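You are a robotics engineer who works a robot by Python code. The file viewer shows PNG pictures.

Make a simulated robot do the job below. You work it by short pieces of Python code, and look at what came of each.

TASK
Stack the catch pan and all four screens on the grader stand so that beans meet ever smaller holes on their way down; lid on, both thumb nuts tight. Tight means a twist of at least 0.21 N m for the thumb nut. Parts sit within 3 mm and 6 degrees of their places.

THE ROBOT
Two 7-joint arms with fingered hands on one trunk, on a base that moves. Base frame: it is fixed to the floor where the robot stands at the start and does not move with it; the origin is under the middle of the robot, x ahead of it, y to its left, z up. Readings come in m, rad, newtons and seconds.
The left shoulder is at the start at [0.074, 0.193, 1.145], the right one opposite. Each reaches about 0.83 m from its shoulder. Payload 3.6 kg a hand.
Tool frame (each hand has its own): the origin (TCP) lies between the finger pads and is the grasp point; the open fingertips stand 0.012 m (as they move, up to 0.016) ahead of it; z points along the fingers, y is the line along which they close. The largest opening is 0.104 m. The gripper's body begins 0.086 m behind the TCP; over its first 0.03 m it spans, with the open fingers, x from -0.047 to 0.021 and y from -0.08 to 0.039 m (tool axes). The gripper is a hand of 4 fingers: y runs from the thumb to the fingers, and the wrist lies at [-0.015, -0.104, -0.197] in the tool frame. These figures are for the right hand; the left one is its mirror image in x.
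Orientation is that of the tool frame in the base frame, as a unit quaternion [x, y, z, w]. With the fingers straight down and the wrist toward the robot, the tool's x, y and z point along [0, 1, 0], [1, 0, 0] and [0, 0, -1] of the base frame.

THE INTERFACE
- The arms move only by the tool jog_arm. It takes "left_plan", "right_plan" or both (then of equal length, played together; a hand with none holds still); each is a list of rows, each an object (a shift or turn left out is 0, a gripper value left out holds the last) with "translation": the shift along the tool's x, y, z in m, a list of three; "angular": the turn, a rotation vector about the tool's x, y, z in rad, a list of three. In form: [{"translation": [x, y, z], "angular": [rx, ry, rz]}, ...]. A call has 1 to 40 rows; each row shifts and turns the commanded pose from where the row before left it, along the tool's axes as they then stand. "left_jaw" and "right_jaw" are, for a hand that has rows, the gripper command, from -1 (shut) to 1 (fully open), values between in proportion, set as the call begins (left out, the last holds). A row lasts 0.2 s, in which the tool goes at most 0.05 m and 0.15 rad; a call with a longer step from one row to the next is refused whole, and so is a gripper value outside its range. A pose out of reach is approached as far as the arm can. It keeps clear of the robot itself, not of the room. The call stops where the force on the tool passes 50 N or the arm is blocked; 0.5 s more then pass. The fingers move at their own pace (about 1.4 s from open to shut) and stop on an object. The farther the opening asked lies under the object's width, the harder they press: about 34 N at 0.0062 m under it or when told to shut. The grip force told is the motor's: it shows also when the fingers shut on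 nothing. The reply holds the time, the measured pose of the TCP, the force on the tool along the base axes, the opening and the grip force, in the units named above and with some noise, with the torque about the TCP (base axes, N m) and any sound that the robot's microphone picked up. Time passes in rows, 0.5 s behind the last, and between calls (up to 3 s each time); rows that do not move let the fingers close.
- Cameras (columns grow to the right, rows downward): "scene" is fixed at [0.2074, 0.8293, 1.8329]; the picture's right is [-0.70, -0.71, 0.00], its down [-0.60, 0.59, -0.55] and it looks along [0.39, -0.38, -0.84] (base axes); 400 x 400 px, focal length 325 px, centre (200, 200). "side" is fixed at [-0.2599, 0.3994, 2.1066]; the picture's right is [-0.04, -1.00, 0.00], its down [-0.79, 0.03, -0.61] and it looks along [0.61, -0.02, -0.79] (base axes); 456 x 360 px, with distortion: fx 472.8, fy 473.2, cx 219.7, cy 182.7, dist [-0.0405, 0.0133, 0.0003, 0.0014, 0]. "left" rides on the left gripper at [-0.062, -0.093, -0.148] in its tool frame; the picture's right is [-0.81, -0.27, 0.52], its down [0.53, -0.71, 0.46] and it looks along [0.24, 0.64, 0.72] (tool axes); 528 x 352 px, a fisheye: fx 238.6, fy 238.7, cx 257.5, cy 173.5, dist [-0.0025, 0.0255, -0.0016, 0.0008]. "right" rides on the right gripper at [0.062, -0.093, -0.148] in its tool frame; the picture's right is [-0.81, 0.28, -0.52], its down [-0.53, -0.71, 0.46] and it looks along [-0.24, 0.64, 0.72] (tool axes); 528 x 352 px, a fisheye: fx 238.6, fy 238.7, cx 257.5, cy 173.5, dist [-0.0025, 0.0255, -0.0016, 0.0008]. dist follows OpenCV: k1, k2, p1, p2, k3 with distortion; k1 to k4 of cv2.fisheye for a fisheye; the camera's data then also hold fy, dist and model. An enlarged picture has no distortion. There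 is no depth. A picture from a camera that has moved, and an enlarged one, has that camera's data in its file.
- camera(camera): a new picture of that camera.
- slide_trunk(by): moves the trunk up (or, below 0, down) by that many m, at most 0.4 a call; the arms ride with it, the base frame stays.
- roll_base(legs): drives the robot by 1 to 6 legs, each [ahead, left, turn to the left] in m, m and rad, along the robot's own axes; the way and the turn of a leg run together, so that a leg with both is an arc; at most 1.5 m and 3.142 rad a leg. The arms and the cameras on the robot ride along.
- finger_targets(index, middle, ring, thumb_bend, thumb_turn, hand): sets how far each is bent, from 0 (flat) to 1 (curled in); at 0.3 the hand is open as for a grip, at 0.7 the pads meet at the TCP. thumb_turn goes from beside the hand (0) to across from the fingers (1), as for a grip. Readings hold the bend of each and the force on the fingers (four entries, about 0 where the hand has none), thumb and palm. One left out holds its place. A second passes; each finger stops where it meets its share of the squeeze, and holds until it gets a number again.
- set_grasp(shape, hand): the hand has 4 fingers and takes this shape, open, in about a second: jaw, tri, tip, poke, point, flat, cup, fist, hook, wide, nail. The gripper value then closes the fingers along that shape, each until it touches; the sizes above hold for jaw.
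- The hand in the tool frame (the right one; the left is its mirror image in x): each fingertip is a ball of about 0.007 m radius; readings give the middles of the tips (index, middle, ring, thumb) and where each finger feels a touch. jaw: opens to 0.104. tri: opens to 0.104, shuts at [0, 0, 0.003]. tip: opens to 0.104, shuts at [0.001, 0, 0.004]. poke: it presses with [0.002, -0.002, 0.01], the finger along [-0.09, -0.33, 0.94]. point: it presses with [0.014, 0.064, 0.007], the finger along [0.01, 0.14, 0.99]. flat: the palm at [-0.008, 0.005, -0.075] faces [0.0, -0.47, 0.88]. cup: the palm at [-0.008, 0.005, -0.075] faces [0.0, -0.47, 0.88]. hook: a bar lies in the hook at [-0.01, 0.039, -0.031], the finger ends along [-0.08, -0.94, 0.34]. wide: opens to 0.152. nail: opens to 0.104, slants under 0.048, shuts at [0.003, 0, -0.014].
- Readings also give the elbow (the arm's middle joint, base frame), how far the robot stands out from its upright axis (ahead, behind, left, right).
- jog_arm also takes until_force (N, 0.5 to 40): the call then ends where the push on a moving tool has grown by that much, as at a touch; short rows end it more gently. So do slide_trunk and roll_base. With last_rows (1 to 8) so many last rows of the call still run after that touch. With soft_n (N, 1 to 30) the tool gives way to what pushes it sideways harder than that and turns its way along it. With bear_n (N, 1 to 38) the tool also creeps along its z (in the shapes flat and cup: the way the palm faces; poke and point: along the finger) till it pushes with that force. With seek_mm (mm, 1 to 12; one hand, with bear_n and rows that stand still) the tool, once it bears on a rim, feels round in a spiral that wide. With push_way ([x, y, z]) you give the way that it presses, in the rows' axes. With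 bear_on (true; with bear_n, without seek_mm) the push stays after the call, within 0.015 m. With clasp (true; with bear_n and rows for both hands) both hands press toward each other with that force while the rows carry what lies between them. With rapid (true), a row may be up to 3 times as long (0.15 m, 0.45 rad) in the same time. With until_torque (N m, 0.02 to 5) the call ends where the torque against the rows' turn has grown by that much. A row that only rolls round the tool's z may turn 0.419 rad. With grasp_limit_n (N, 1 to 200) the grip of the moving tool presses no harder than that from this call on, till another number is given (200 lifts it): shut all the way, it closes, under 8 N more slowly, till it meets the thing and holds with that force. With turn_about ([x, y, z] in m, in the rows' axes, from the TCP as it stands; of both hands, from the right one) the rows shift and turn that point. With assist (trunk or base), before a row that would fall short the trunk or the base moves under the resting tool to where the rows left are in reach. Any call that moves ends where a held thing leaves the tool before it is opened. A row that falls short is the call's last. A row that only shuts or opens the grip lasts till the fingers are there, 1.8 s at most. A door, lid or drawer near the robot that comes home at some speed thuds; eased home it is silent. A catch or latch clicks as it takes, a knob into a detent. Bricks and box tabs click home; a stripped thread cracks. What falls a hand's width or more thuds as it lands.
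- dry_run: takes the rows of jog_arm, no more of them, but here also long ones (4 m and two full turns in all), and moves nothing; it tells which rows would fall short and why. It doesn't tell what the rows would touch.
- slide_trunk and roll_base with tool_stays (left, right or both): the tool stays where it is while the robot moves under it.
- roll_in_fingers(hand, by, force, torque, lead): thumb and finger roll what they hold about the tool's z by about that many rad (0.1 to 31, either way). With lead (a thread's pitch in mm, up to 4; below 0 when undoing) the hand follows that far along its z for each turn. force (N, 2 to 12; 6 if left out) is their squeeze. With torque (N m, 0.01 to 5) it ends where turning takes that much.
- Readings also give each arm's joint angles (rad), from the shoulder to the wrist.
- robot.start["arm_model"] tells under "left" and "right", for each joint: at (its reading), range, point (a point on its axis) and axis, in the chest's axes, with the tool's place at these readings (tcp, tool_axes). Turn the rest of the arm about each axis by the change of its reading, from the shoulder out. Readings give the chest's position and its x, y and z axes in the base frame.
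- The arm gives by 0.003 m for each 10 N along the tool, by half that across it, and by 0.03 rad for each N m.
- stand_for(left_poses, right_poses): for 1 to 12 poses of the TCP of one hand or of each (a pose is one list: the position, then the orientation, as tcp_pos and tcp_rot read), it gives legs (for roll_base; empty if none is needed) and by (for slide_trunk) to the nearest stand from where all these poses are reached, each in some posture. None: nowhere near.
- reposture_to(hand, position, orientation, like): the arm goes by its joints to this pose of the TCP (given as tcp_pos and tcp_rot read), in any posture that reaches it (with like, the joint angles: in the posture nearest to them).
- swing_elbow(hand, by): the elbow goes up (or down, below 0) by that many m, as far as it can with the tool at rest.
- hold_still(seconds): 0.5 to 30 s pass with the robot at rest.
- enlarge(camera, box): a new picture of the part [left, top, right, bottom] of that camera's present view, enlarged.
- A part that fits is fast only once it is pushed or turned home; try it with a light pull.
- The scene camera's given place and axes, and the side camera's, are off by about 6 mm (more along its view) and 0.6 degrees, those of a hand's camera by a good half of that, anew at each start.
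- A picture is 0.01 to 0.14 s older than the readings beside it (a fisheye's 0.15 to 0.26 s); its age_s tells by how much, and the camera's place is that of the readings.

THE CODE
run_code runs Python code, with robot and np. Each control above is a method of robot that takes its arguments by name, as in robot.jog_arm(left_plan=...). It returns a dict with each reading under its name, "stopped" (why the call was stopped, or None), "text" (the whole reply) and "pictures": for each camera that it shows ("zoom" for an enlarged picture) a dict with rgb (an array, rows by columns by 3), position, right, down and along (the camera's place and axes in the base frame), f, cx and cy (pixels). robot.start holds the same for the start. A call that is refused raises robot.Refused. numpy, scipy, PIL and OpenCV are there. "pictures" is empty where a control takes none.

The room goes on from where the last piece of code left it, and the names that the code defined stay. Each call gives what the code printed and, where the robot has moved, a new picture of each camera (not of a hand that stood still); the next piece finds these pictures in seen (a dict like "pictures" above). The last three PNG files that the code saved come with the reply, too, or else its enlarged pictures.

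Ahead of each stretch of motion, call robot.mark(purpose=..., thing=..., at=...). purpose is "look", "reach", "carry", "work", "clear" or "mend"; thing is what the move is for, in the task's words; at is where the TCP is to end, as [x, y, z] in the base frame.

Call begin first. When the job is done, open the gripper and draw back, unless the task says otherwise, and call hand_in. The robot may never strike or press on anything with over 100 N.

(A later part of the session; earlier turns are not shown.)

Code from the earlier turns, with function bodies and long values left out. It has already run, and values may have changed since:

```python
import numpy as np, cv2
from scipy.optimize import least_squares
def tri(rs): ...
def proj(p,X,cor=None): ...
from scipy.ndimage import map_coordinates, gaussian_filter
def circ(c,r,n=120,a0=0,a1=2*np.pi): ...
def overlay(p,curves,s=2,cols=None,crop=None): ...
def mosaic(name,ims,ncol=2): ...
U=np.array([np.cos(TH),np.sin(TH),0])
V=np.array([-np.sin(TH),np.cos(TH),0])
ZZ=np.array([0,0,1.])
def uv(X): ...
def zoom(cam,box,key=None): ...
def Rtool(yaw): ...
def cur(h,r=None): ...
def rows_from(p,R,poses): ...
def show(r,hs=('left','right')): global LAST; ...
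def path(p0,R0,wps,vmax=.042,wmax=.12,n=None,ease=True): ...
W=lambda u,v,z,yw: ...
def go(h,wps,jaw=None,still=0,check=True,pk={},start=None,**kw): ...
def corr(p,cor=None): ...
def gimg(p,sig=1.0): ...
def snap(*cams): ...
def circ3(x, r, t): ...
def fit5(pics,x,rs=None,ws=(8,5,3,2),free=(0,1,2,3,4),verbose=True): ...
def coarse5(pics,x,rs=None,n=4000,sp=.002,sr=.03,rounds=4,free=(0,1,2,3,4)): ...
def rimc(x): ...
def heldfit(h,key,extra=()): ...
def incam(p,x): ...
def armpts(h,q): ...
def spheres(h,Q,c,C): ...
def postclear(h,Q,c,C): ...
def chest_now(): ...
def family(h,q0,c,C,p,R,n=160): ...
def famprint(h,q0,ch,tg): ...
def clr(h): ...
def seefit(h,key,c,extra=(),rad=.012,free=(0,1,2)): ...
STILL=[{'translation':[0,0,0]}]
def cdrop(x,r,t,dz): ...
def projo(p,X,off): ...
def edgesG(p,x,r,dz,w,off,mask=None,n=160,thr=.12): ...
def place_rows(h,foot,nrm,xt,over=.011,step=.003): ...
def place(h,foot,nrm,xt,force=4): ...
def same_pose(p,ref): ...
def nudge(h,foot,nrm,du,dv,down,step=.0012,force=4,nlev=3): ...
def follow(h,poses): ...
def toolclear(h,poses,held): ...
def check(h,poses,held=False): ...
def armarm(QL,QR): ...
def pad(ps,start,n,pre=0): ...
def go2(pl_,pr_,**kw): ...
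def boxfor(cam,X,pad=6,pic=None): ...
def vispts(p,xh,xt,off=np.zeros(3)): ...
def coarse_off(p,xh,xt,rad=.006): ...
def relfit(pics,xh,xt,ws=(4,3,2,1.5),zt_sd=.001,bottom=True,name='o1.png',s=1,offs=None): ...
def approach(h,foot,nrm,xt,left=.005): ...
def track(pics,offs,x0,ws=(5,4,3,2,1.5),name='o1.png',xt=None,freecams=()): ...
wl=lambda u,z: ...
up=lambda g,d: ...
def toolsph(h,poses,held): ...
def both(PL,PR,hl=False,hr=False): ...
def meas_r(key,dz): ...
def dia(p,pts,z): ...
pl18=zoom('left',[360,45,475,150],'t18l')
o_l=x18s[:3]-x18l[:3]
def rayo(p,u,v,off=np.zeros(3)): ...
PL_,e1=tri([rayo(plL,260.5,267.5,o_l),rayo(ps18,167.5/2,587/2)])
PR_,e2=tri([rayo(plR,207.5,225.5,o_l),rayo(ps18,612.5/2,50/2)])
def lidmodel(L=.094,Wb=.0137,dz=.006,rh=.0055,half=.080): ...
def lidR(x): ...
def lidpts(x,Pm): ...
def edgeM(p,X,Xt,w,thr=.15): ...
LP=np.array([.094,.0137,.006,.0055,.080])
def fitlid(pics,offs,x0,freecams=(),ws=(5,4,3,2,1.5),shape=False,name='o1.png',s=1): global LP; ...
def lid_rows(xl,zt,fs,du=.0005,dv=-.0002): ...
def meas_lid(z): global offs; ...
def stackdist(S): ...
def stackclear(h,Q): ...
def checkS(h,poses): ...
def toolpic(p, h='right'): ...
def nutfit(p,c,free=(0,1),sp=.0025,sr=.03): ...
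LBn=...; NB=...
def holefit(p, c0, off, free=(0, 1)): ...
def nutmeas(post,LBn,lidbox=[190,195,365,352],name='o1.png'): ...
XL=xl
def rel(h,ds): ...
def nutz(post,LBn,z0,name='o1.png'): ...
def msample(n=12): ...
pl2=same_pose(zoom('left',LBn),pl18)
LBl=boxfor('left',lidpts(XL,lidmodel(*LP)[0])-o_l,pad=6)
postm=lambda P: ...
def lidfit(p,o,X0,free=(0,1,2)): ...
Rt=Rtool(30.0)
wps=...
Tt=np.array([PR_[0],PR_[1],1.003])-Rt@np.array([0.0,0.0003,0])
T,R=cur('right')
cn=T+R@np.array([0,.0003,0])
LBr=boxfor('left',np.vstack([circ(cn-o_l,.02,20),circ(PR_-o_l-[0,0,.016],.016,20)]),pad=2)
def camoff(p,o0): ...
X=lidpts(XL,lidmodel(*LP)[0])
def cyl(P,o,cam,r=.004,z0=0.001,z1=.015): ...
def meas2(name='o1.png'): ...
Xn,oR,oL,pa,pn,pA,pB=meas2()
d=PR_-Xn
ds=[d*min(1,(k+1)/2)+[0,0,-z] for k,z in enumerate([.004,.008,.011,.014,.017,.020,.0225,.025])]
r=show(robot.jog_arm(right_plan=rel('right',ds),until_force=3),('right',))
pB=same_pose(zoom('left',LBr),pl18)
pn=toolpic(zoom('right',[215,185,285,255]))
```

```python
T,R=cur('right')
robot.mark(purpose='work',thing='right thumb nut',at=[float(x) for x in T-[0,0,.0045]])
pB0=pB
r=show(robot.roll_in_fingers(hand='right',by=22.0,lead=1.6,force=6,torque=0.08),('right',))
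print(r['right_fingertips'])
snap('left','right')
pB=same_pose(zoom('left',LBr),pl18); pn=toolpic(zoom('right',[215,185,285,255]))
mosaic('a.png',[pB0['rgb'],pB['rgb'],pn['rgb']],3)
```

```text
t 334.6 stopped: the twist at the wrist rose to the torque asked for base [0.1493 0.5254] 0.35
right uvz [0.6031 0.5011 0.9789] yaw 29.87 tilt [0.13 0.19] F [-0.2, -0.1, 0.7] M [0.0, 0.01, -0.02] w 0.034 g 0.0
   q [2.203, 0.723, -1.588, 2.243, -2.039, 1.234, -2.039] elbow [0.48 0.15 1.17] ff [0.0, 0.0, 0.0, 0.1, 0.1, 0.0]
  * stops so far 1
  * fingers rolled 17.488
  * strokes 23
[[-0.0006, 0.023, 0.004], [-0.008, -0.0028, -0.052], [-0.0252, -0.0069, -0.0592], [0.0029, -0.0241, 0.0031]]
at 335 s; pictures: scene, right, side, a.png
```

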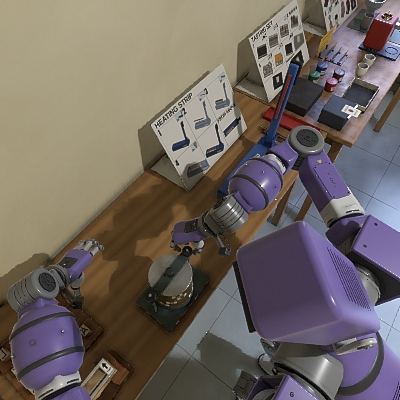

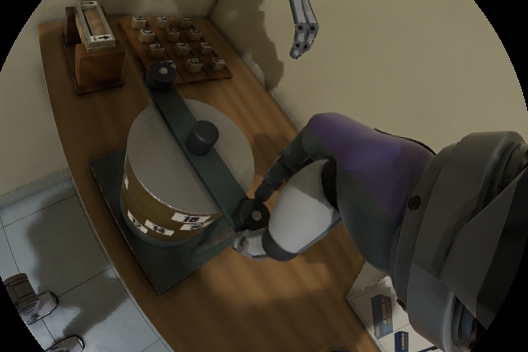

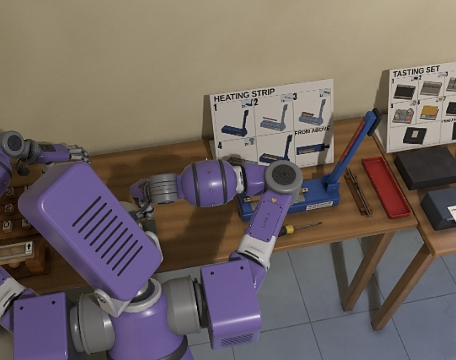

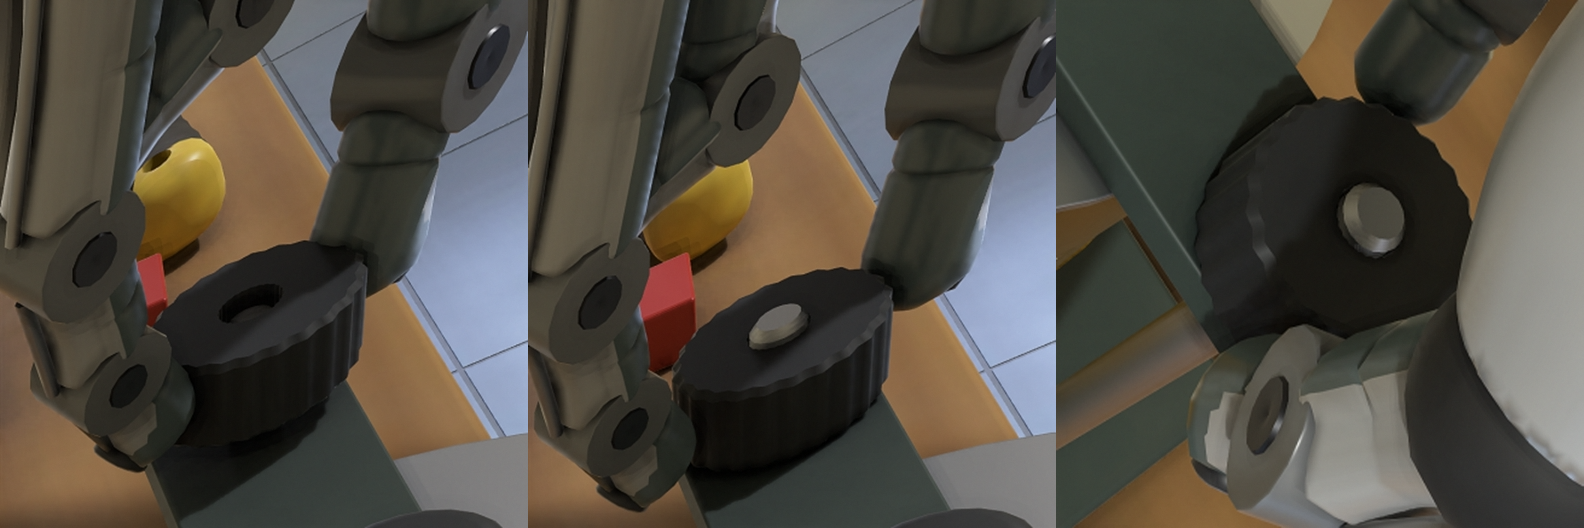

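```python
T,R=cur('right')
pa=toolpic(zoom('right',boxfor('right',X,pad=8))); oR=camoff(pa,np.zeros(3))
print('post in tool (lid ref)',R.T@(PR_-oR-T))
c0=PR_-oR
q=dict(pn); x=coarse5([q],c0,rs=[.003],sp=.002,free=(0,1),n=2000); x=fit5([q],x,rs=[.003],free=(0,1),ws=(4,3,2),verbose=False)
print('post in tool (direct)',R.T@(x[:3]-T))
mosaic('a.png',[overlay(pn,[circ(x[:3],.003,30),circ(c0,.003,30),circ(c0-[0,0,.0017],.0146,60)],s=1)],1)
```

```text
off [-1.6  1.1 -0.3] 202 0.8
post in tool (lid ref) [ 0.     -0.0003 -0.0011]
post in tool (direct) [ 0.      0.0006 -0.0011]
at 335 s; pictures: a.png
```

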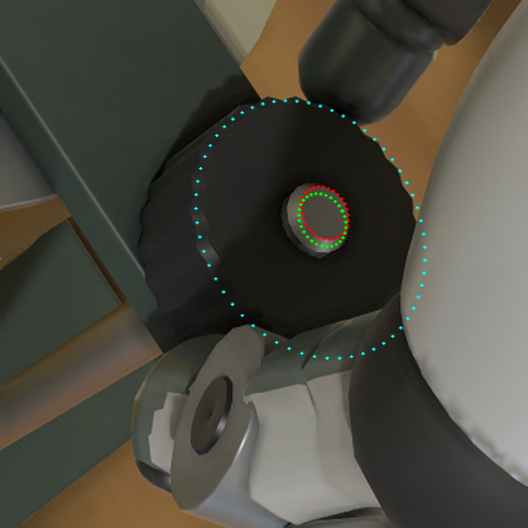

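```python
T,R=cur('right')
robot.mark(purpose='work',thing='right thumb nut',at=[float(x) for x in T-[0,0,.0022]])
r=show(robot.jog_arm(right_plan=[{'translation':[0,0,0.0022]}]),('right',))
r=show(robot.jog_arm(right_plan=STILL*2,right_jaw=-1,grasp_limit_n=30),('right',))
print(r['right_fingertips'])
snap('left','right')
pB1=same_pose(zoom('left',LBr),pl18); pn=toolpic(zoom('right',[215,185,285,255]))
mosaic('a.png',[pB['rgb'],pB1['rgb'],pn['rgb']],3)
```

```text
t 335.2 stopped: None base [0.1493 0.5254] 0.35
right uvz [0.6004 0.5027 0.9765] yaw 29.87 tilt [0.13 0.19] F [-0.5, -0.3, 0.7] M [0.01, 0.01, 0.0] w 0.0337 g 0.1
   q [2.197, 0.719, -1.592, 2.244, -2.047, 1.232, -2.033] elbow [0.48 0.15 1.18] ff [0.0, 0.0, 0.0, 0.0, 0.1, 0.1]
  * right joints allow a turn about the tool's z of [5.585, -0.524]
  * stops so far 1
t 336.3 stopped: None base [0.1493 0.5255] 0.35
right uvz [0.6005 0.5024 0.976 ] yaw 29.87 tilt [0.2  0.28] F [-1.6, 1.0, -0.5] M [0.03, 0.01, 0.03] w 0.0197 g 30.1
   q [2.196, 0.719, -1.592, 2.246, -2.051, 1.232, -2.03] elbow [0.48 0.15 1.18] ff [28.6, 0.0, 0.0, 0.0, 28.5, 0.0]
  * left_mean force [-0.09, 0.32, -0.37]
  * right_mean force [-0.1, 0.58, 0.08]
  * right_touch [[-0.0003, 0.0149, 0.0051], None, None, [-0.0002, -0.0146, 0.0035]]
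  * right joints allow a turn about the tool's z of [5.585, -0.524]
  * stops so far 1
[[0.0008, 0.0176, 0.0032], [-0.008, -0.0039, -0.0509], [-0.0252, -0.0069, -0.0596], [-0.0006, -0.0188, 0.0035]]
at 336 s; pictures: scene, right, side, a.png
```

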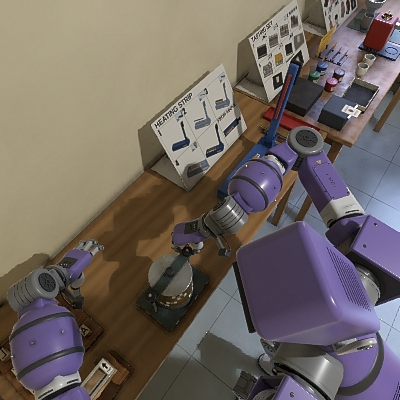

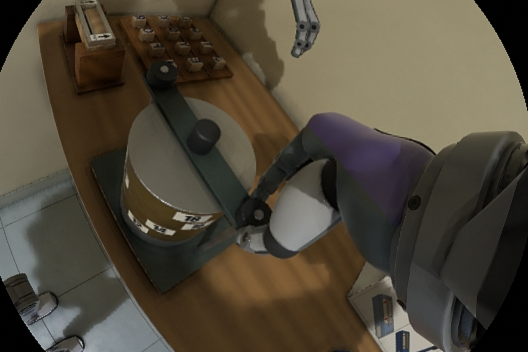

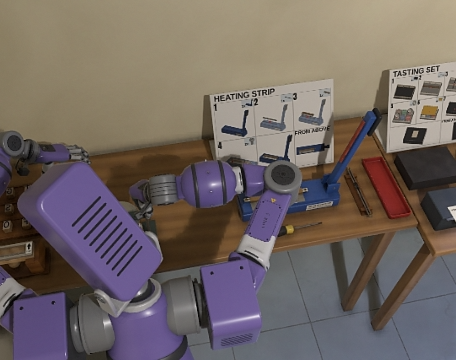

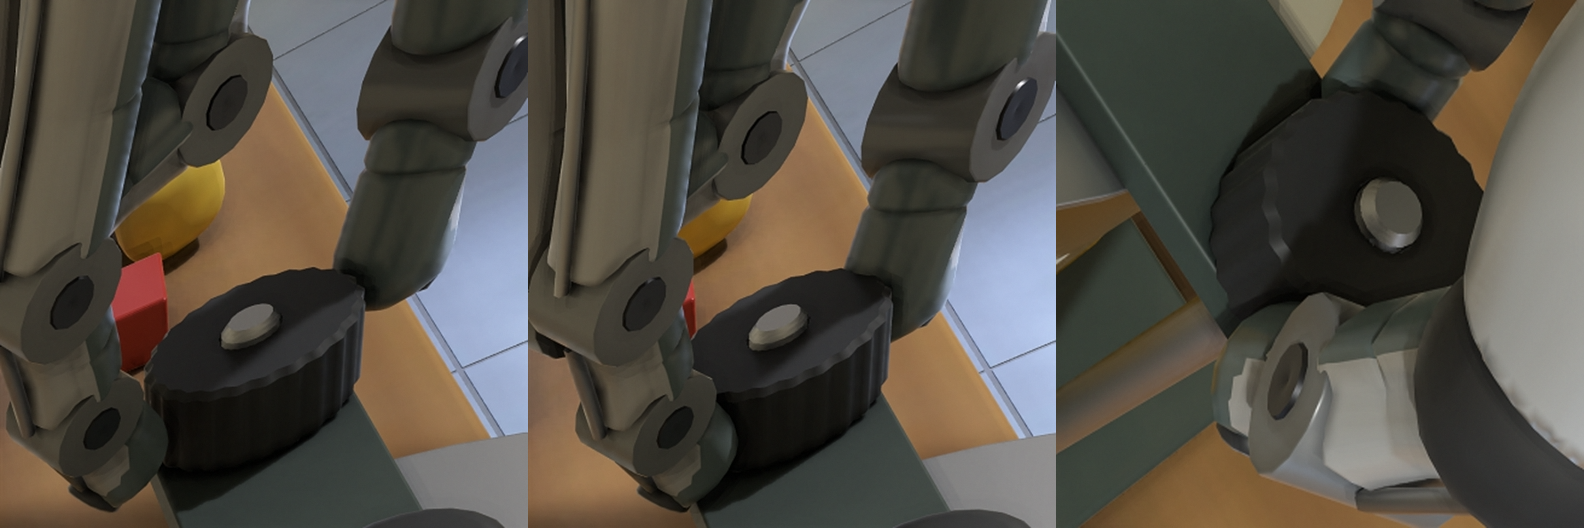

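```python
rows=[{'translation':[0,0,0],'angular':[0,0,0.035]}]*32
print(robot.dry_run(right_plan=rows)['text'])
r=show(robot.jog_arm(right_plan=rows,until_torque=0.30),('right',))
print(r['right_fingertips'],r['right_bend'])
snap('left','right')
pB2=same_pose(zoom('left',LBr),pl18); pn=toolpic(zoom('right',[215,185,285,255]))
mosaic('a.png',[pB1['rgb'],pB2['rgb'],pn['rgb']],3)
```

```text
every row is in reach
right fingertips at the last pose, as now bent (base frame): [[0.531, 0.582, 0.971], [0.508, 0.585, 1.026], [0.498, 0.571, 1.035], [0.498, 0.598, 0.972]]
t 340.6 stopped: stopped in row 14 (right hand): the torque grew by the amount asked; the commanded pose is now the measured one base [0.1493 0.5254] 0.35
right uvz [0.6018 0.5009 0.9753] yaw 5.76 tilt [0.01 0.32] F [1.0, -1.0, -0.7] M [-0.01, -0.01, 0.3] w 0.0188 g 29.6
   q [2.204, 0.585, -1.592, 2.251, -2.119, 1.541, -1.555] elbow [0.5  0.18 1.18] ff [29.7, 0.1, 0.0, 0.0, 30.2, 0.0]
  * right_touch [[-0.0001, 0.0142, 0.0037], None, None, [0.0006, -0.0147, 0.003]]
  * right joints allow a turn about the tool's z of [5.236, -1.047]
  * stops so far 1
  * stopped in row 14 (right hand) the torque grew by the amount asked; the commanded pose is now the measured one
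[[-0.0002, 0.0166, 0.004], [-0.0076, -0.0016, -0.0585], [-0.0249, -0.0043, -0.0661], [-0.0008, -0.02, 0.0027]] [0.62, 1.0, 1.0, 0.62, 1.0]
at 341 s; pictures: scene, right, side, a.png
```

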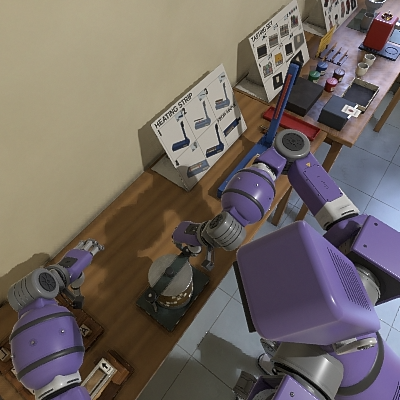

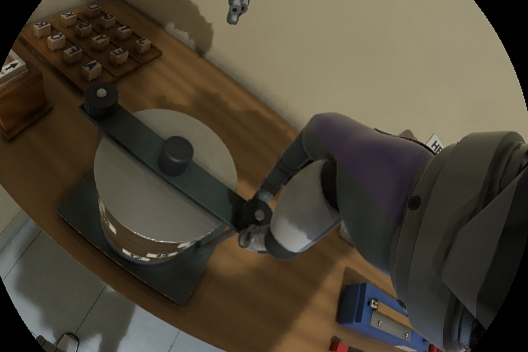

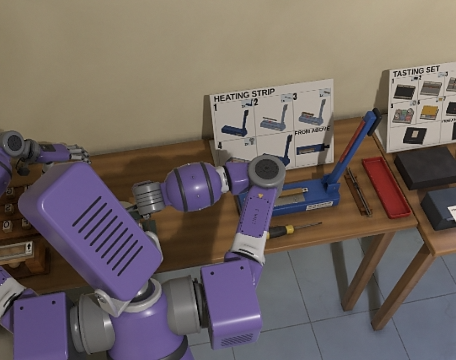

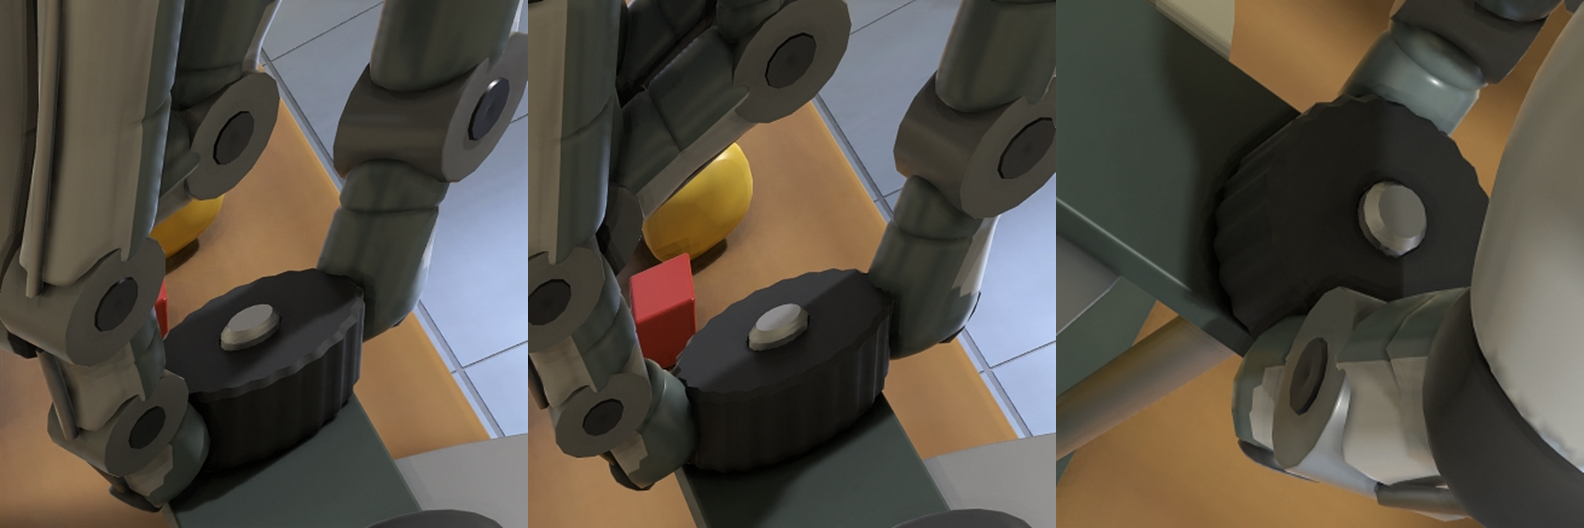

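```python
r=show(robot.hold_still(seconds=0.5),('right',))
T,R=cur('right')
robot.mark(purpose='clear',thing='right thumb nut',at=[float(x) for x in T])
r=show(robot.jog_arm(right_plan=STILL,right_jaw=-0.1),('right',))
T,R=cur('right'); Rt=Rtool(12.0)
Tt=np.array([PL_[0],PL_[1],0.9765])-Rt@np.array([0.0,-0.0005,0])-V*0.0007
t=uv(T); tt=uv(Tt)
wps=[(T+[0,0,.02],R),W(t[0],t[1]+.028,1.014,7),W(tt[0],0.582,1.022,9),W(tt[0],tt[1]-.028,1.014,11),(Tt+[0,0,.02],Rt),(Tt,Rt)]
robot.mark(purpose='reach',thing='left thumb nut',at=[float(x) for x in Tt])
P=path(T,R,wps,vmax=.026)
for p,Rr in P: print(np.round(uv(p),3),end=' ')
r=go('right',wps,still=1,pk=dict(vmax=.026))
snap('left','right')
T,R=cur('right')
pa=toolpic(zoom('right',[190,195,365,352])); oR=camoff(pa,np.zeros(3)); c0=PL_-oR
print('post in tool (lid ref)',R.T@(c0-T))
pn=toolpic(zoom('right',[215,185,285,255]))
q=dict(pn); x=coarse5([q],c0,rs=[.003],sp=.002,free=(0,1),n=2000); x=fit5([q],x,rs=[.003],free=(0,1),ws=(4,3,2),verbose=False)
print('post in tool (direct)',R.T@(x[:3]-T))
pl3=same_pose(zoom('left',LBn),pl18)
mosaic('a.png',[pl2['rgb'],pl3['rgb'],overlay(pn,[circ(x[:3],.003,30),circ(c0,.003,30),circ(c0-[0,0,.0017],.0146,60)],s=1)],3)
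```

```text
t 341.1 stopped: None base [0.1493 0.5254] 0.35
right uvz [0.6017 0.5009 0.9753] yaw 5.76 tilt [0.01 0.32] F [0.9, -0.2, -0.8] M [0.05, 0.01, 0.33] w 0.0188 g 30.2
   q [2.204, 0.585, -1.592, 2.251, -2.119, 1.541, -1.555] elbow [0.5  0.18 1.18] ff [29.8, 0.0, 0.1, 0.0, 30.1, 0.1]
  * left_mean force [-0.18, 0.39, -0.33]
  * right_mean force [0.41, -0.37, -0.32]
  * right_touch [[0.0001, 0.0146, 0.0046], None, None, [-0.0004, -0.016, 0.0031]]
  * stops so far 1
t 342.6 stopped: None base [0.1493 0.5254] 0.35
right uvz [0.6017 0.5011 0.9752] yaw 5.28 tilt [-0.07  0.41] F [1.3, 0.3, -0.2] M [0.0, -0.02, 0.02] w 0.0476 g 0.1
   q [2.204, 0.581, -1.593, 2.25, -2.119, 1.55, -1.545] elbow [0.5  0.19 1.18] ff [0.0, 0.2, 0.0, 0.0, 0.0, 0.0]
  * left_mean force [0.1, -0.09, -0.04]
  * right_mean force [-0.12, -1.01, 0.29]
  * right joints allow a turn about the tool's z of [5.236, -1.047]
  * stops so far 1
[0.602 0.501 0.983] [0.602 0.503 1.   ] [0.602 0.523 1.012] [0.602 0.546 1.018] [0.602 0.569 1.021] [0.602 0.593 1.022] [0.602 0.616 1.018] [0.602 0.639 1.013] [0.602 0.66  1.002] [0.602 0.662 0.985] [0.602 0.662 0.976] t 345.2 stopped: None base [0.1493 0.5254] 0.35
right uvz [0.602  0.6616 0.9747] yaw 11.68 tilt [ 0.09 -0.4 ] F [0.9, 0.0, -1.0] M [0.01, -0.05, 0.01] w 0.0476 g 0.1
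   q [2.213, 0.073, -1.597, 1.854, -2.105, 1.539, -1.541] elbow [0.54 0.34 1.19] ff [0.0, 0.1, 0.0, 0.0, 0.0, 0.0]
  * right joints allow a turn about the tool's z of [1.222, -1.047]
  * stops so far 1
off [0.6 1.6 3.2] 131 0.76
post in tool (lid ref) [-0.0003 -0.0014 -0.0017]
post in tool (direct) [-0.0014 -0.0001 -0.0017]
at 345 s; pictures: scene, right, side, a.png
```

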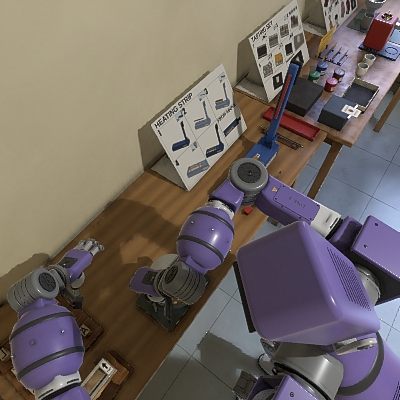

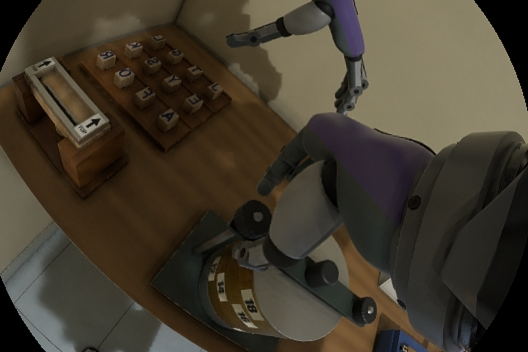

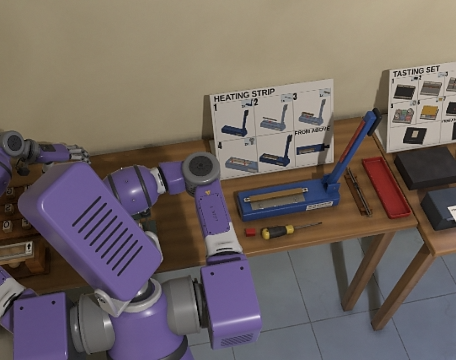

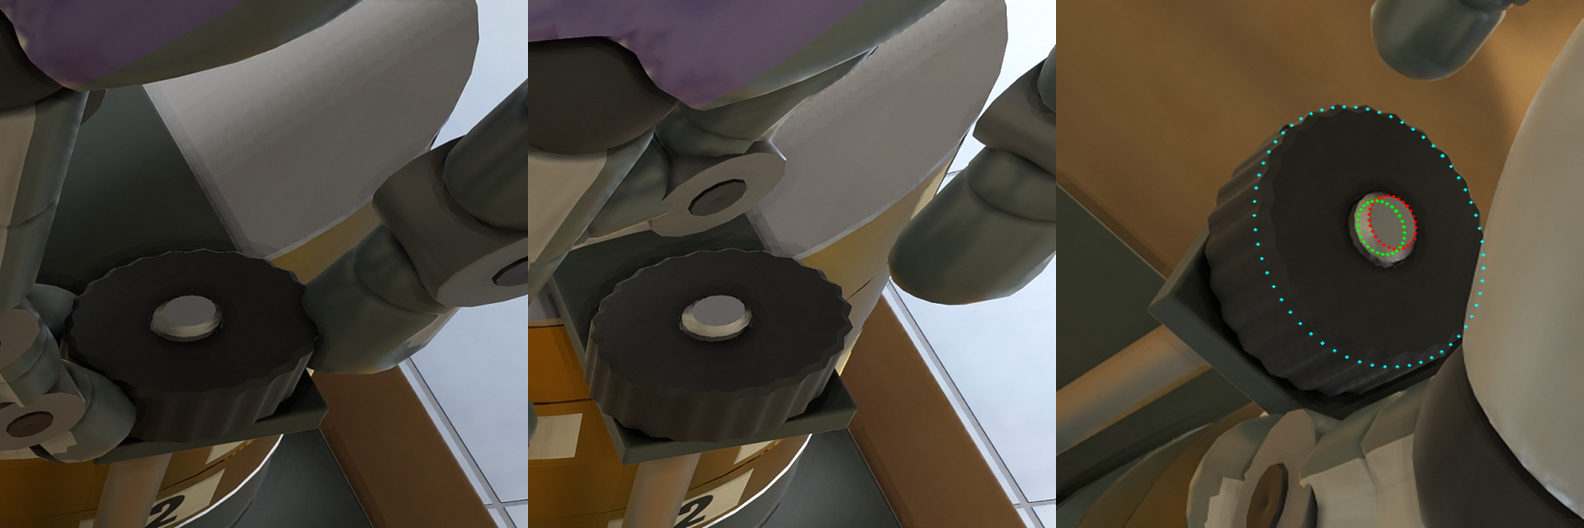

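```python
T,R=cur('right')
robot.mark(purpose='work',thing='left thumb nut',at=[float(x) for x in T])
r=show(robot.jog_arm(right_plan=STILL*2,right_jaw=-1,grasp_limit_n=30),('right',))
ff=r['right_finger forces']
if ff[0]>20 and ff[4]>20 and r['right_gripper_width']>.015:
    rows=[{'translation':[0,0,0],'angular':[0,0,0.03]}]*22
    r=show(robot.jog_arm(right_plan=rows,until_torque=0.29),('right',))
    print(r['right_fingertips'])
snap('left','right')
pl4=same_pose(zoom('left',LBn),pl18); pn=toolpic(zoom('right',[215,185,285,255]))
mosaic('a.png',[pl3['rgb'],pl4['rgb'],pn['rgb']],3)
```

```text
t 347.1 stopped: None base [0.1493 0.5255] 0.35
right uvz [0.6001 0.6638 0.9752] yaw 11.84 tilt [ 0.09 -0.24] F [-0.8, 4.3, -0.3] M [-0.01, 0.0, 0.04] w 0.021 g 30.3
   q [2.213, 0.07, -1.595, 1.854, -2.105, 1.538, -1.541] elbow [0.53 0.34 1.18] ff [28.2, 0.0, 0.0, 0.0, 26.7, 0.0]
  * left_mean force [0.08, -0.04, 0.05]
  * right_mean force [-0.58, 0.75, 0.17]
  * right_touch [[-0.0001, 0.0129, 0.0033], None, None, [-0.0024, -0.0158, 0.0033]]
  * right joints allow a turn about the tool's z of [1.222, -1.047]
  * stops so far 1
t 350.4 stopped: stopped in row 10 (right hand): the torque grew by the amount asked; the commanded pose is now the measured one base [0.1496 0.5255] 0.35
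right uvz [0.605  0.6688 0.9733] yaw -2.13 tilt [0.27 0.22] F [7.9, 10.6, -4.8] M [0.09, -0.01, -0.03] w 0.0138 g 29.5
   q [2.213, -0.017, -1.6, 1.775, -2.091, 1.676, -1.328] elbow [0.53 0.37 1.18] ff [15.5, 0.1, 0.0, 0.0, 0.0, 0.0]
  * right_touch [[0.001, -0.0011, 0.0022], None, None, None]
  * right joints allow a turn about the tool's z of [1.047, -1.222]
  * stops so far 1
  * stopped in row 10 (right hand) the torque grew by the amount asked; the commanded pose is now the measured one
[[0.0037, -0.0022, -0.0015], [-0.0085, -0.0022, -0.0587], [-0.0248, -0.0041, -0.0664], [0.0125, 0.0136, -0.0108]]
at 352 s; pictures: scene, right, side, a.png
```

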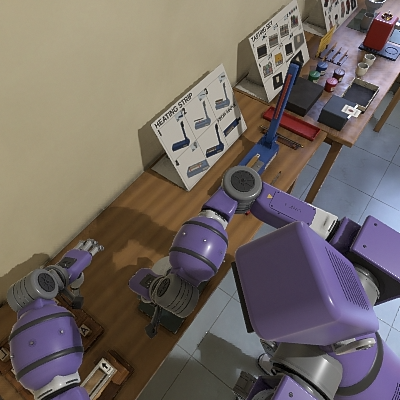

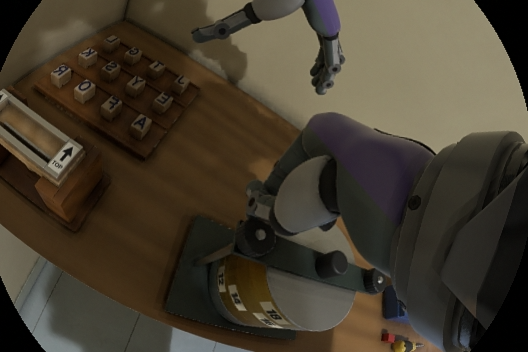

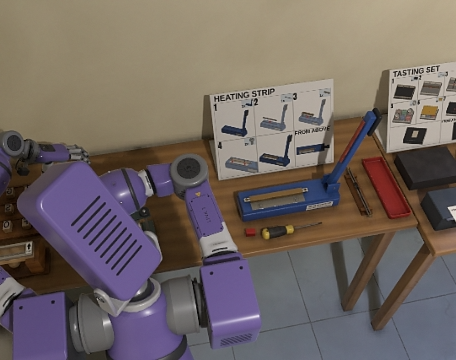

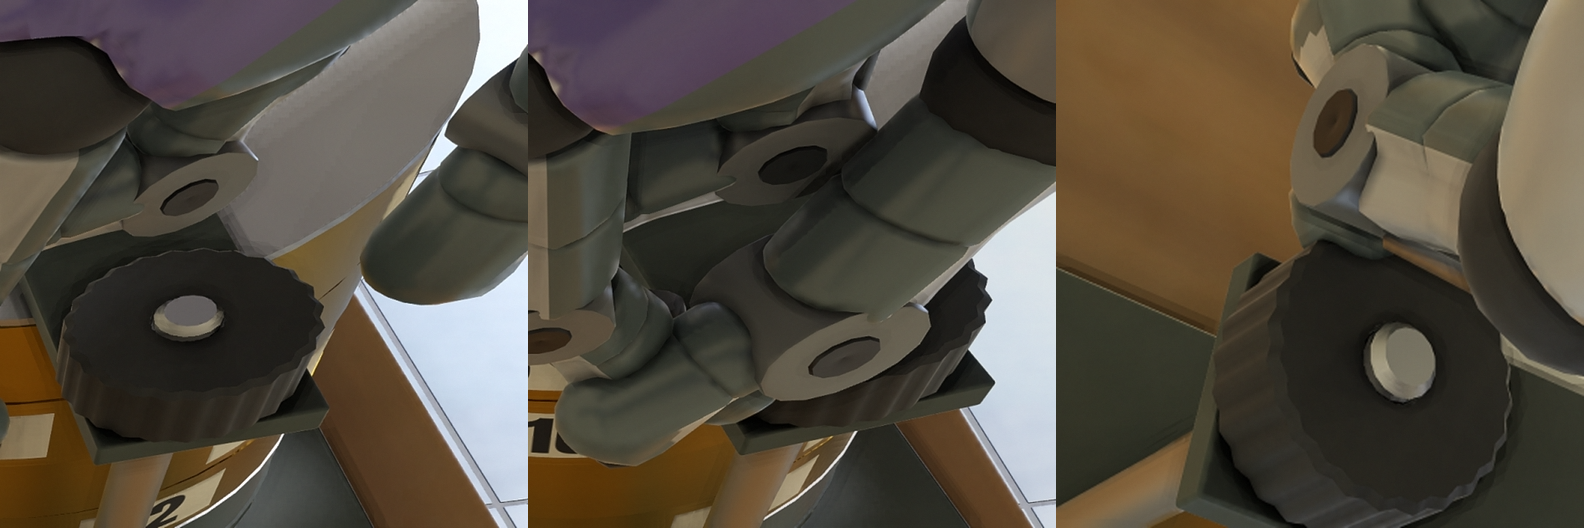

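```python
print(r['text'])
snap('left','right','scene')
pa=toolpic(zoom('right',[150,190,400,352])); pA=same_pose(zoom('left',[355,20,505,230]),pl18); pF=zoom('scene',[130,235,225,340])
mosaic('a.png',[overlay(pa,[X],s=1),overlay(pA,[X-oL],s=1),pF['rgb']],3)
```

```text
time_s: 350.4
left_tcp_pos: [0.6321, 0.8319, 1.0016]
left_tcp_rot: [0.955, 0.296, -0.003, 0.002]
left_contact_force: [0.7, 0.0, -0.2]
left_moment: [-0.05, -0.03, -0.02]
left_gripper_width: 0.1444
left_grasp_force: 0.1
left_shape: wide
left_bend: [0.17, 0.18, 0.16, 0.0, 1.0]
left_finger forces: [0.0, 0.0, 0.0, 0.0, 0.0, 0.0]
left_fingertips: [[-0.0062, 0.0792, -0.0103], [0.0115, 0.0798, -0.0104], [0.0284, 0.0801, -0.0141], [0.0004, -0.08, -0.0121]]
left_joint angles: [2.22, 0.815, -1.613, 1.285, 2.063, -1.147, -0.735]
left_elbow: [0.304, 0.9875, 1.1775]
right_tcp_pos: [0.4916, 0.7561, 0.9733]
right_tcp_rot: [0.663, 0.749, 0.003, 0.0]
right_contact_force: [7.9, 10.6, -4.8]
right_moment: [0.09, -0.01, -0.03]
right_gripper_width: 0.0138
right_grasp_force: 29.5
right_shape: tip
right_bend: [0.74, 1.0, 1.0, 0.77, 0.97]
right_finger forces: [15.5, 0.1, 0.0, 0.0, 0.0, 0.0]
right_fingertips: [[0.0037, -0.0022, -0.0015], [-0.0085, -0.0022, -0.0587], [-0.0248, -0.0041, -0.0664], [0.0125, 0.0136, -0.0108]]
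right_touch: [[0.001, -0.0011, 0.0022], -, -, -]
right_joint angles: [2.213, -0.017, -1.6, 1.775, -2.091, 1.676, -1.328]
right_elbow: [0.4666, 0.4499, 1.1839]
right joints allow a turn about the tool's z of: [1.047, -1.222]
trunk travel left (down, up): [-0.38, 0.156]
robot x, y, heading: [0.0646, 0.5425, 0.165]
stands out: [0.679, 0.264, 0.465, 0.26]
chest position: [0.1213, 0.5512, 1.1555]
chest axes: [[0.8561, 0.1396, -0.4976], [-0.1615, 0.9869, -0.001], [0.491, 0.0812, 0.8674]]
stops so far: 1
stopped in row 10 (right hand): the torque grew by the amount asked; the commanded pose is now the measured one
at 355 s; pictures: a.png
```

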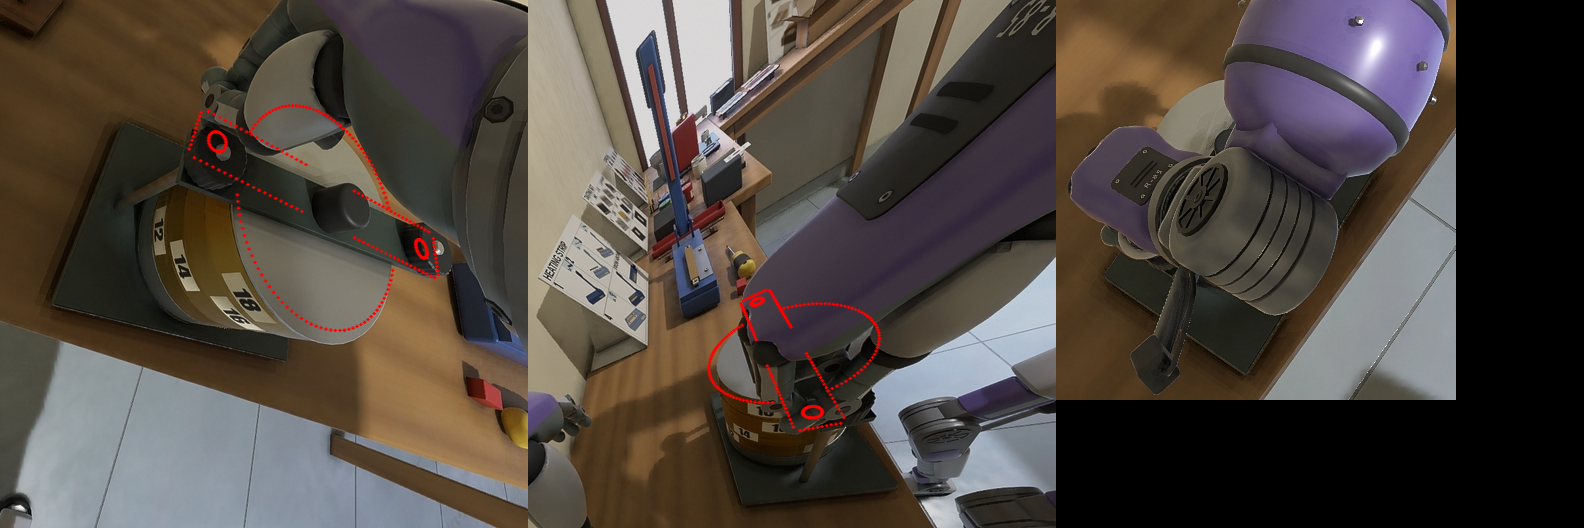

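```python
Pm,Tg=lidmodel(*LP)
def lidsearch(p,o,X0,span=(.02,.012,.15)):
    g=np.minimum(gimg(p),.25); best=[]
    for a in np.arange(-span[2],span[2]+1e-6,.01):
        x=np.array(X0,float); x[5]+=a; P0=lidpts(x,Pm)[::2]
        D=np.array([U*du+V*dv for du in np.arange(-span[0],span[0]+1e-6,.001) for dv in np.arange(-span[1],span[1]+1e-6,.001)])
        q=proj(p,(P0[None]+D[:,None]-o).reshape(-1,3))-.5
        sc=map_coordinates(g,[q[:,1],q[:,0]],order=1).reshape(len(D),-1).mean(1); k=sc.argmax(); x[:3]+=D[k]; best.append((sc[k],list(x)))
    return np.array(max(best)[1])
snap('right'); pa=toolpic(zoom('right',[215,205,400,345]))
x0=lidsearch(pa,np.zeros(3),XL)
for fr in [(0,1,2,5),(0,1,2,3,4,5)]:
    x,n,q=lidfit(pa,np.zeros(3),x0,fr); print(fr,np.round(uv(x[:3]-XL[:3])*1000,2),np.round(np.degrees(x[3:]-XL[3:]),2),n,round(q,2))
XL2=x
pb=zoom('right',[160,205,300,345])
mosaic('a.png',[overlay(pa,[lidpts(x,Pm)],s=1),pb['rgb']],2)
```

```text
(0, 1, 2, 5) [-6.49  1.57 -1.28] [0.   0.   4.06] 165 0.7
(0, 1, 2, 3, 4, 5) [-6.26  1.36 -1.73] [-0.59  0.61  3.81] 173 0.75
at 359 s; pictures: a.png
```

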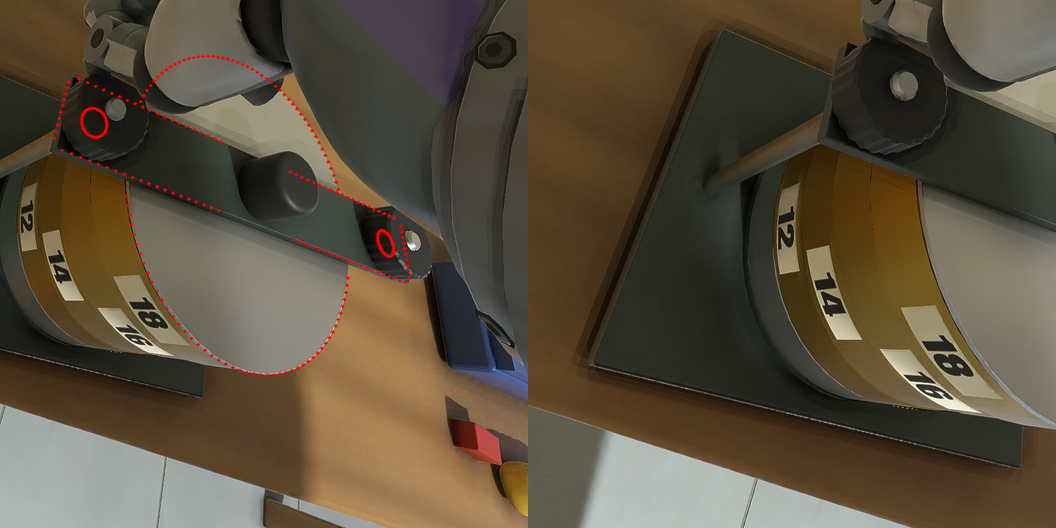

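```python
T,R=cur('right')
ds=[.003*U+.002*V,.007*U+.005*V+.001*ZZ,.010*U+.007*V+.008*ZZ,.011*U+.008*V+.022*ZZ,.011*U+.008*V+.034*ZZ]
robot.mark(purpose='mend',thing='left thumb nut',at=[float(x) for x in T+ds[-1]])
r=show(robot.jog_arm(right_plan=rel('right',ds)+STILL,grasp_limit_n=2),('right',))
print(r['right_fingertips'])
snap('left','right')
pl5=same_pose(zoom('left',[LBn[0]+6,LBn[1],LBn[2]+6,LBn[3]]),pl18); pa=toolpic(zoom('right',[190,195,365,352]))
mosaic('a.png',[pl3['rgb'],pl5['rgb'],pa['rgb']],3)
```

```text
t 361.3 stopped: None base [0.1493 0.5254] 0.35
right uvz [0.6124 0.674  1.0088] yaw -2.45 tilt [0.18 0.14] F [-0.3, -0.2, 0.5] M [-0.01, -0.02, -0.02] w 0.0 g 4.3
   q [2.269, -0.033, -1.546, 1.705, -2.03, 1.693, -1.396] elbow [0.53 0.37 1.2 ] ff [0.1, 0.1, 0.0, 0.0, 0.0, 0.0]
  * right joints allow a turn about the tool's z of [0.873, -1.222]
  * stops so far 1
[[0.0016, 0.0049, 0.0053], [-0.0099, -0.0037, -0.0475], [-0.0249, -0.0067, -0.0549], [-0.0008, -0.0073, 0.0035]]
at 361 s; pictures: scene, right, side, a.png
```

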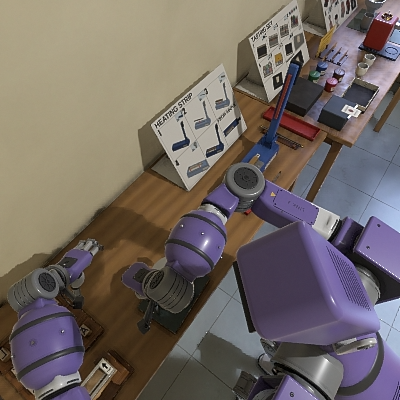

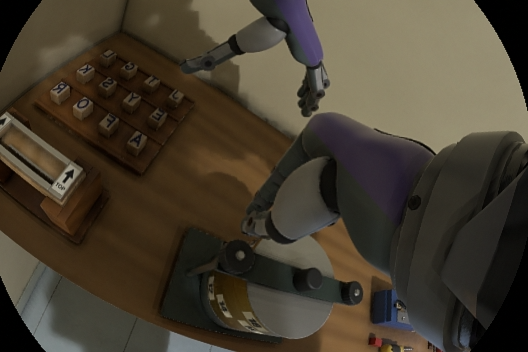

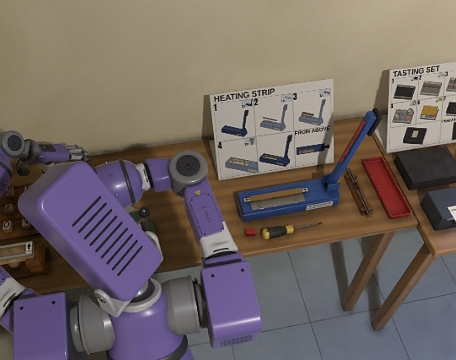

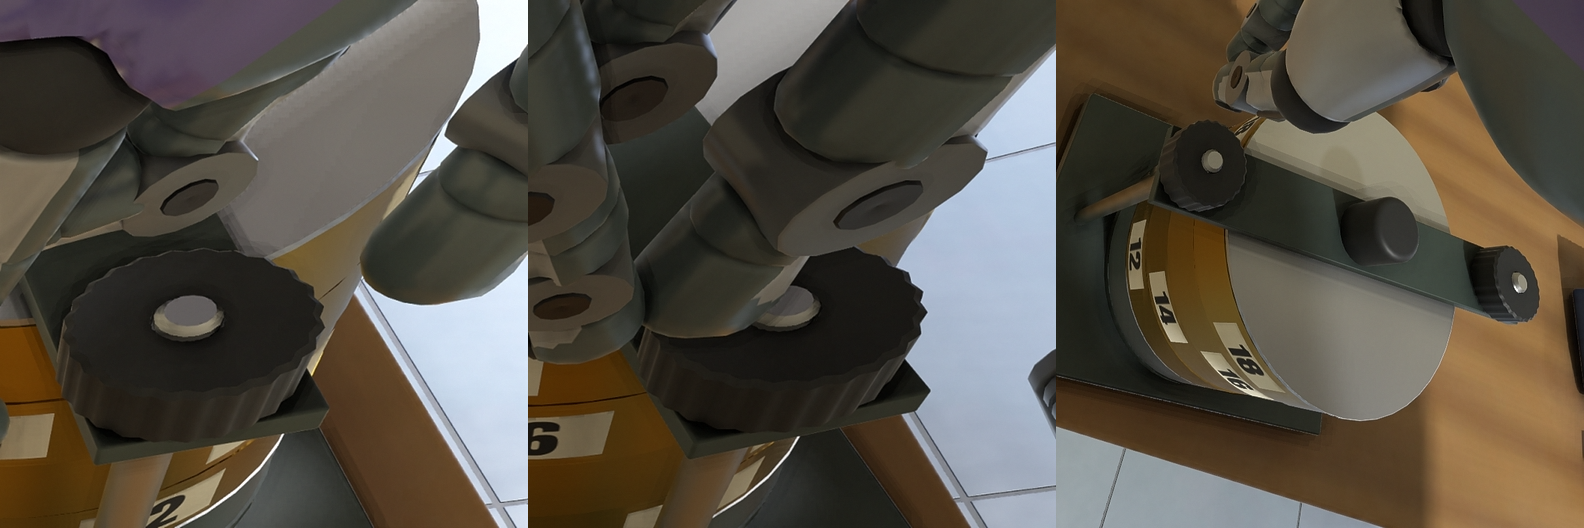

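```python
x0=lidsearch(pa,np.zeros(3),XL2,span=(.006,.006,.04))
XL3,n,q=lidfit(pa,np.zeros(3),x0,(0,1,2,5)); print(np.round(uv(XL3[:3]-XL[:3])*1000,2),np.round(np.degrees(XL3[3:]-XL[3:]),2),n,round(q,2))
def post_at(p,px,z=0.9795,o=oL):
    c0=np.array([PL_[0],PL_[1],z])
    s=least_squares(lambda d:(proj(p,(c0+d[0]*U+d[1]*V-o)[None])[0]-px),[0,0],x_scale=.001); return c0+s.x[0]*U+s.x[1]*V
def unwrap(p,c,o=oL,r=.0148):
    az=np.radians(np.arange(20,190,.2)); zs=np.arange(0.000,0.0155,.0002)
    P=np.array([[c+r*(np.cos(a)*U+np.sin(a)*V)-[0,0,z] for a in az] for z in zs]).reshape(-1,3)-o
    q=proj(p,P)-.5; g=p['rgb'].astype(float).mean(2)
    return map_coordinates(g,[q[:,1],q[:,0]],order=1).reshape(len(zs),len(az)),np.degrees(az)
c3=post_at(pl3,np.array([190.5,310.5])); c5=post_at(pl5,np.array([258.,300.])); c2=post_at(pl2,np.array([187.5,310.5])); print(uv(c3),uv(c5))
ims=[]
for p,c in ((pl2,c2),(pl3,c3),(pl5,c5)):
    A,az=unwrap(p,c); ims.append(np.repeat(np.clip(A*3.5,0,255).astype(np.uint8)[:,:,None],3,2).repeat(2,0))
    prof=A[25:55].mean(0); k=(az>75)&(az<150); pr_=prof[k]-np.polyval(np.polyfit(az[k],prof[k],3),az[k])
    res=[(abs((pr_*np.exp(-1j*N*np.radians(az[k]))).mean()),N,np.degrees(np.angle((pr_*np.exp(-1j*N*np.radians(az[k]))).mean()))/N) for N in range(16,36)]
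    print([ (N,round(a,2),round(-ph,1)) for a,N,ph in sorted(res,reverse=True)[:3]])
mosaic('a.png',ims,1)
```

```text
[-7.83  2.74 -1.17] [-0.59  0.61  3.71] 175 0.76
[0.6013 0.662  0.9795] [0.5886 0.6641 0.9795]
[(23, np.float64(2.35), np.float64(6.3)), (24, np.float64(2.31), np.float64(-4.4)), (22, np.float64(2.2), np.float64(1.7))]
[(25, np.float64(3.12), np.float64(-1.1)), (24, np.float64(3.03), np.float64(-6.0)), (26, np.float64(2.82), np.float64(3.5))]
[(26, np.float64(2.11), np.float64(5.7)), (25, np.float64(2.07), np.float64(1.5)), (27, np.float64(1.96), np.float64(-3.6))]
at 361 s; pictures: a.png
```

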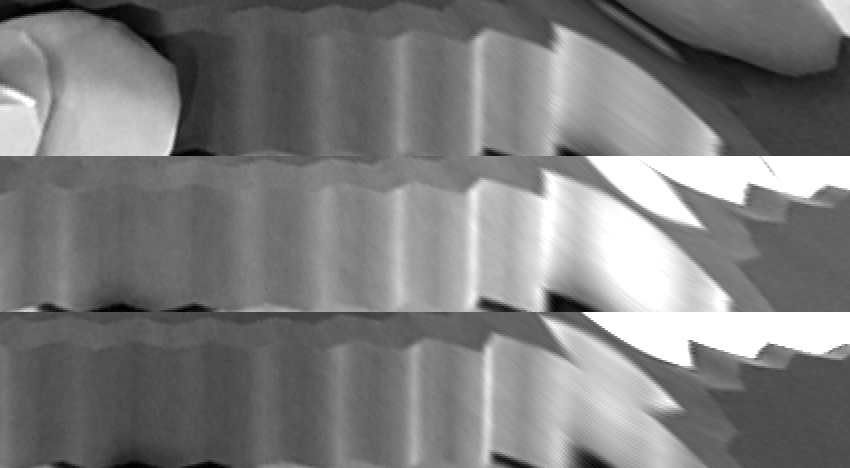

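```python
T,R=cur('right'); TL,RL=cur('left')
PRr=path(T,R,[W(0.608,0.655,1.05,0),W(0.57,0.53,1.095,10),W(0.53,0.40,1.10,20)])
PLl=path(TL,RL,[(TL+.04*ZZ+.008*V,RL),(TL-.05*U+.06*V+.10*ZZ,RL)],n=len(PRr))
print(len(PRr)); checkS('right',PRr); checkS('left',PLl)
rr=rows_from(T,R,PRr); rl=rows_from(TL,RL,PLl)
print(robot.dry_run(right_plan=rr,left_plan=rl)['text'])
```

```text
10
arm-stack [104 130 148 161 175 181 186 197 209 215]
arm-stack [163 172 185 197 207 215 221 227 231 233]
every row is in reach
left fingertips at the last pose, as now bent (base frame): [[0.611, 0.814, 1.114], [0.626, 0.823, 1.113], [0.64, 0.833, 1.117], [0.526, 0.949, 1.114]]
right fingertips at the last pose, as now bent (base frame): [[0.463, 0.482, 1.097], [0.461, 0.469, 1.148], [0.467, 0.453, 1.157], [0.454, 0.475, 1.098]]
at 361 s; pictures: scene, side
```

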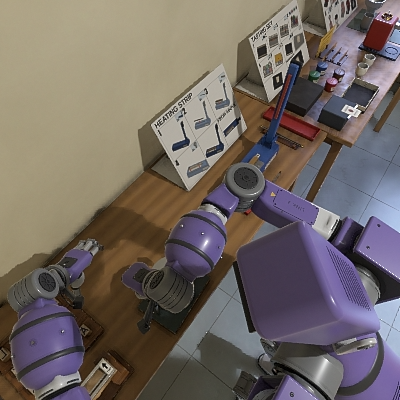

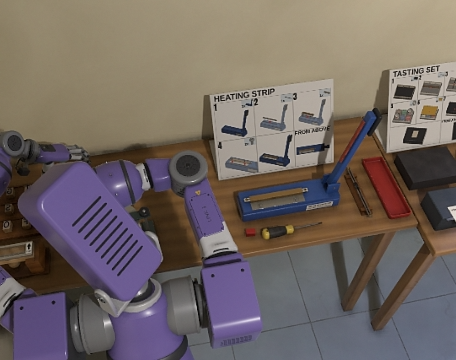

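```python
res=both(PLl,PRr); print(res)
Q=follow('left',PLl); a,ra=spheres('left',Q,*chest_now()); print('max v of left arm',np.round(((a@V)+ra).max(1),3))
```

```text
left arm-post [176 185 197 209 218 226 232 237 241 243] 
   hand-post [163 167 174 183 185 184 181 179 177 176]
right arm-post [101 128 156 177 178 181 190 203 217 224] 
   hand-post [ 67  86 113 128 124 118 114 118 126 131]
arm-arm [ 68  71  86 109 137 168 203 241 271 285]
(np.float64(0.0665837888446547), np.float64(0.06825739780233084))
max v of left arm [0.913 0.912 0.911 0.912 0.917 0.924 0.934 0.943 0.951 0.954]
at 361 s; pictures: none, as the robot has not moved
```

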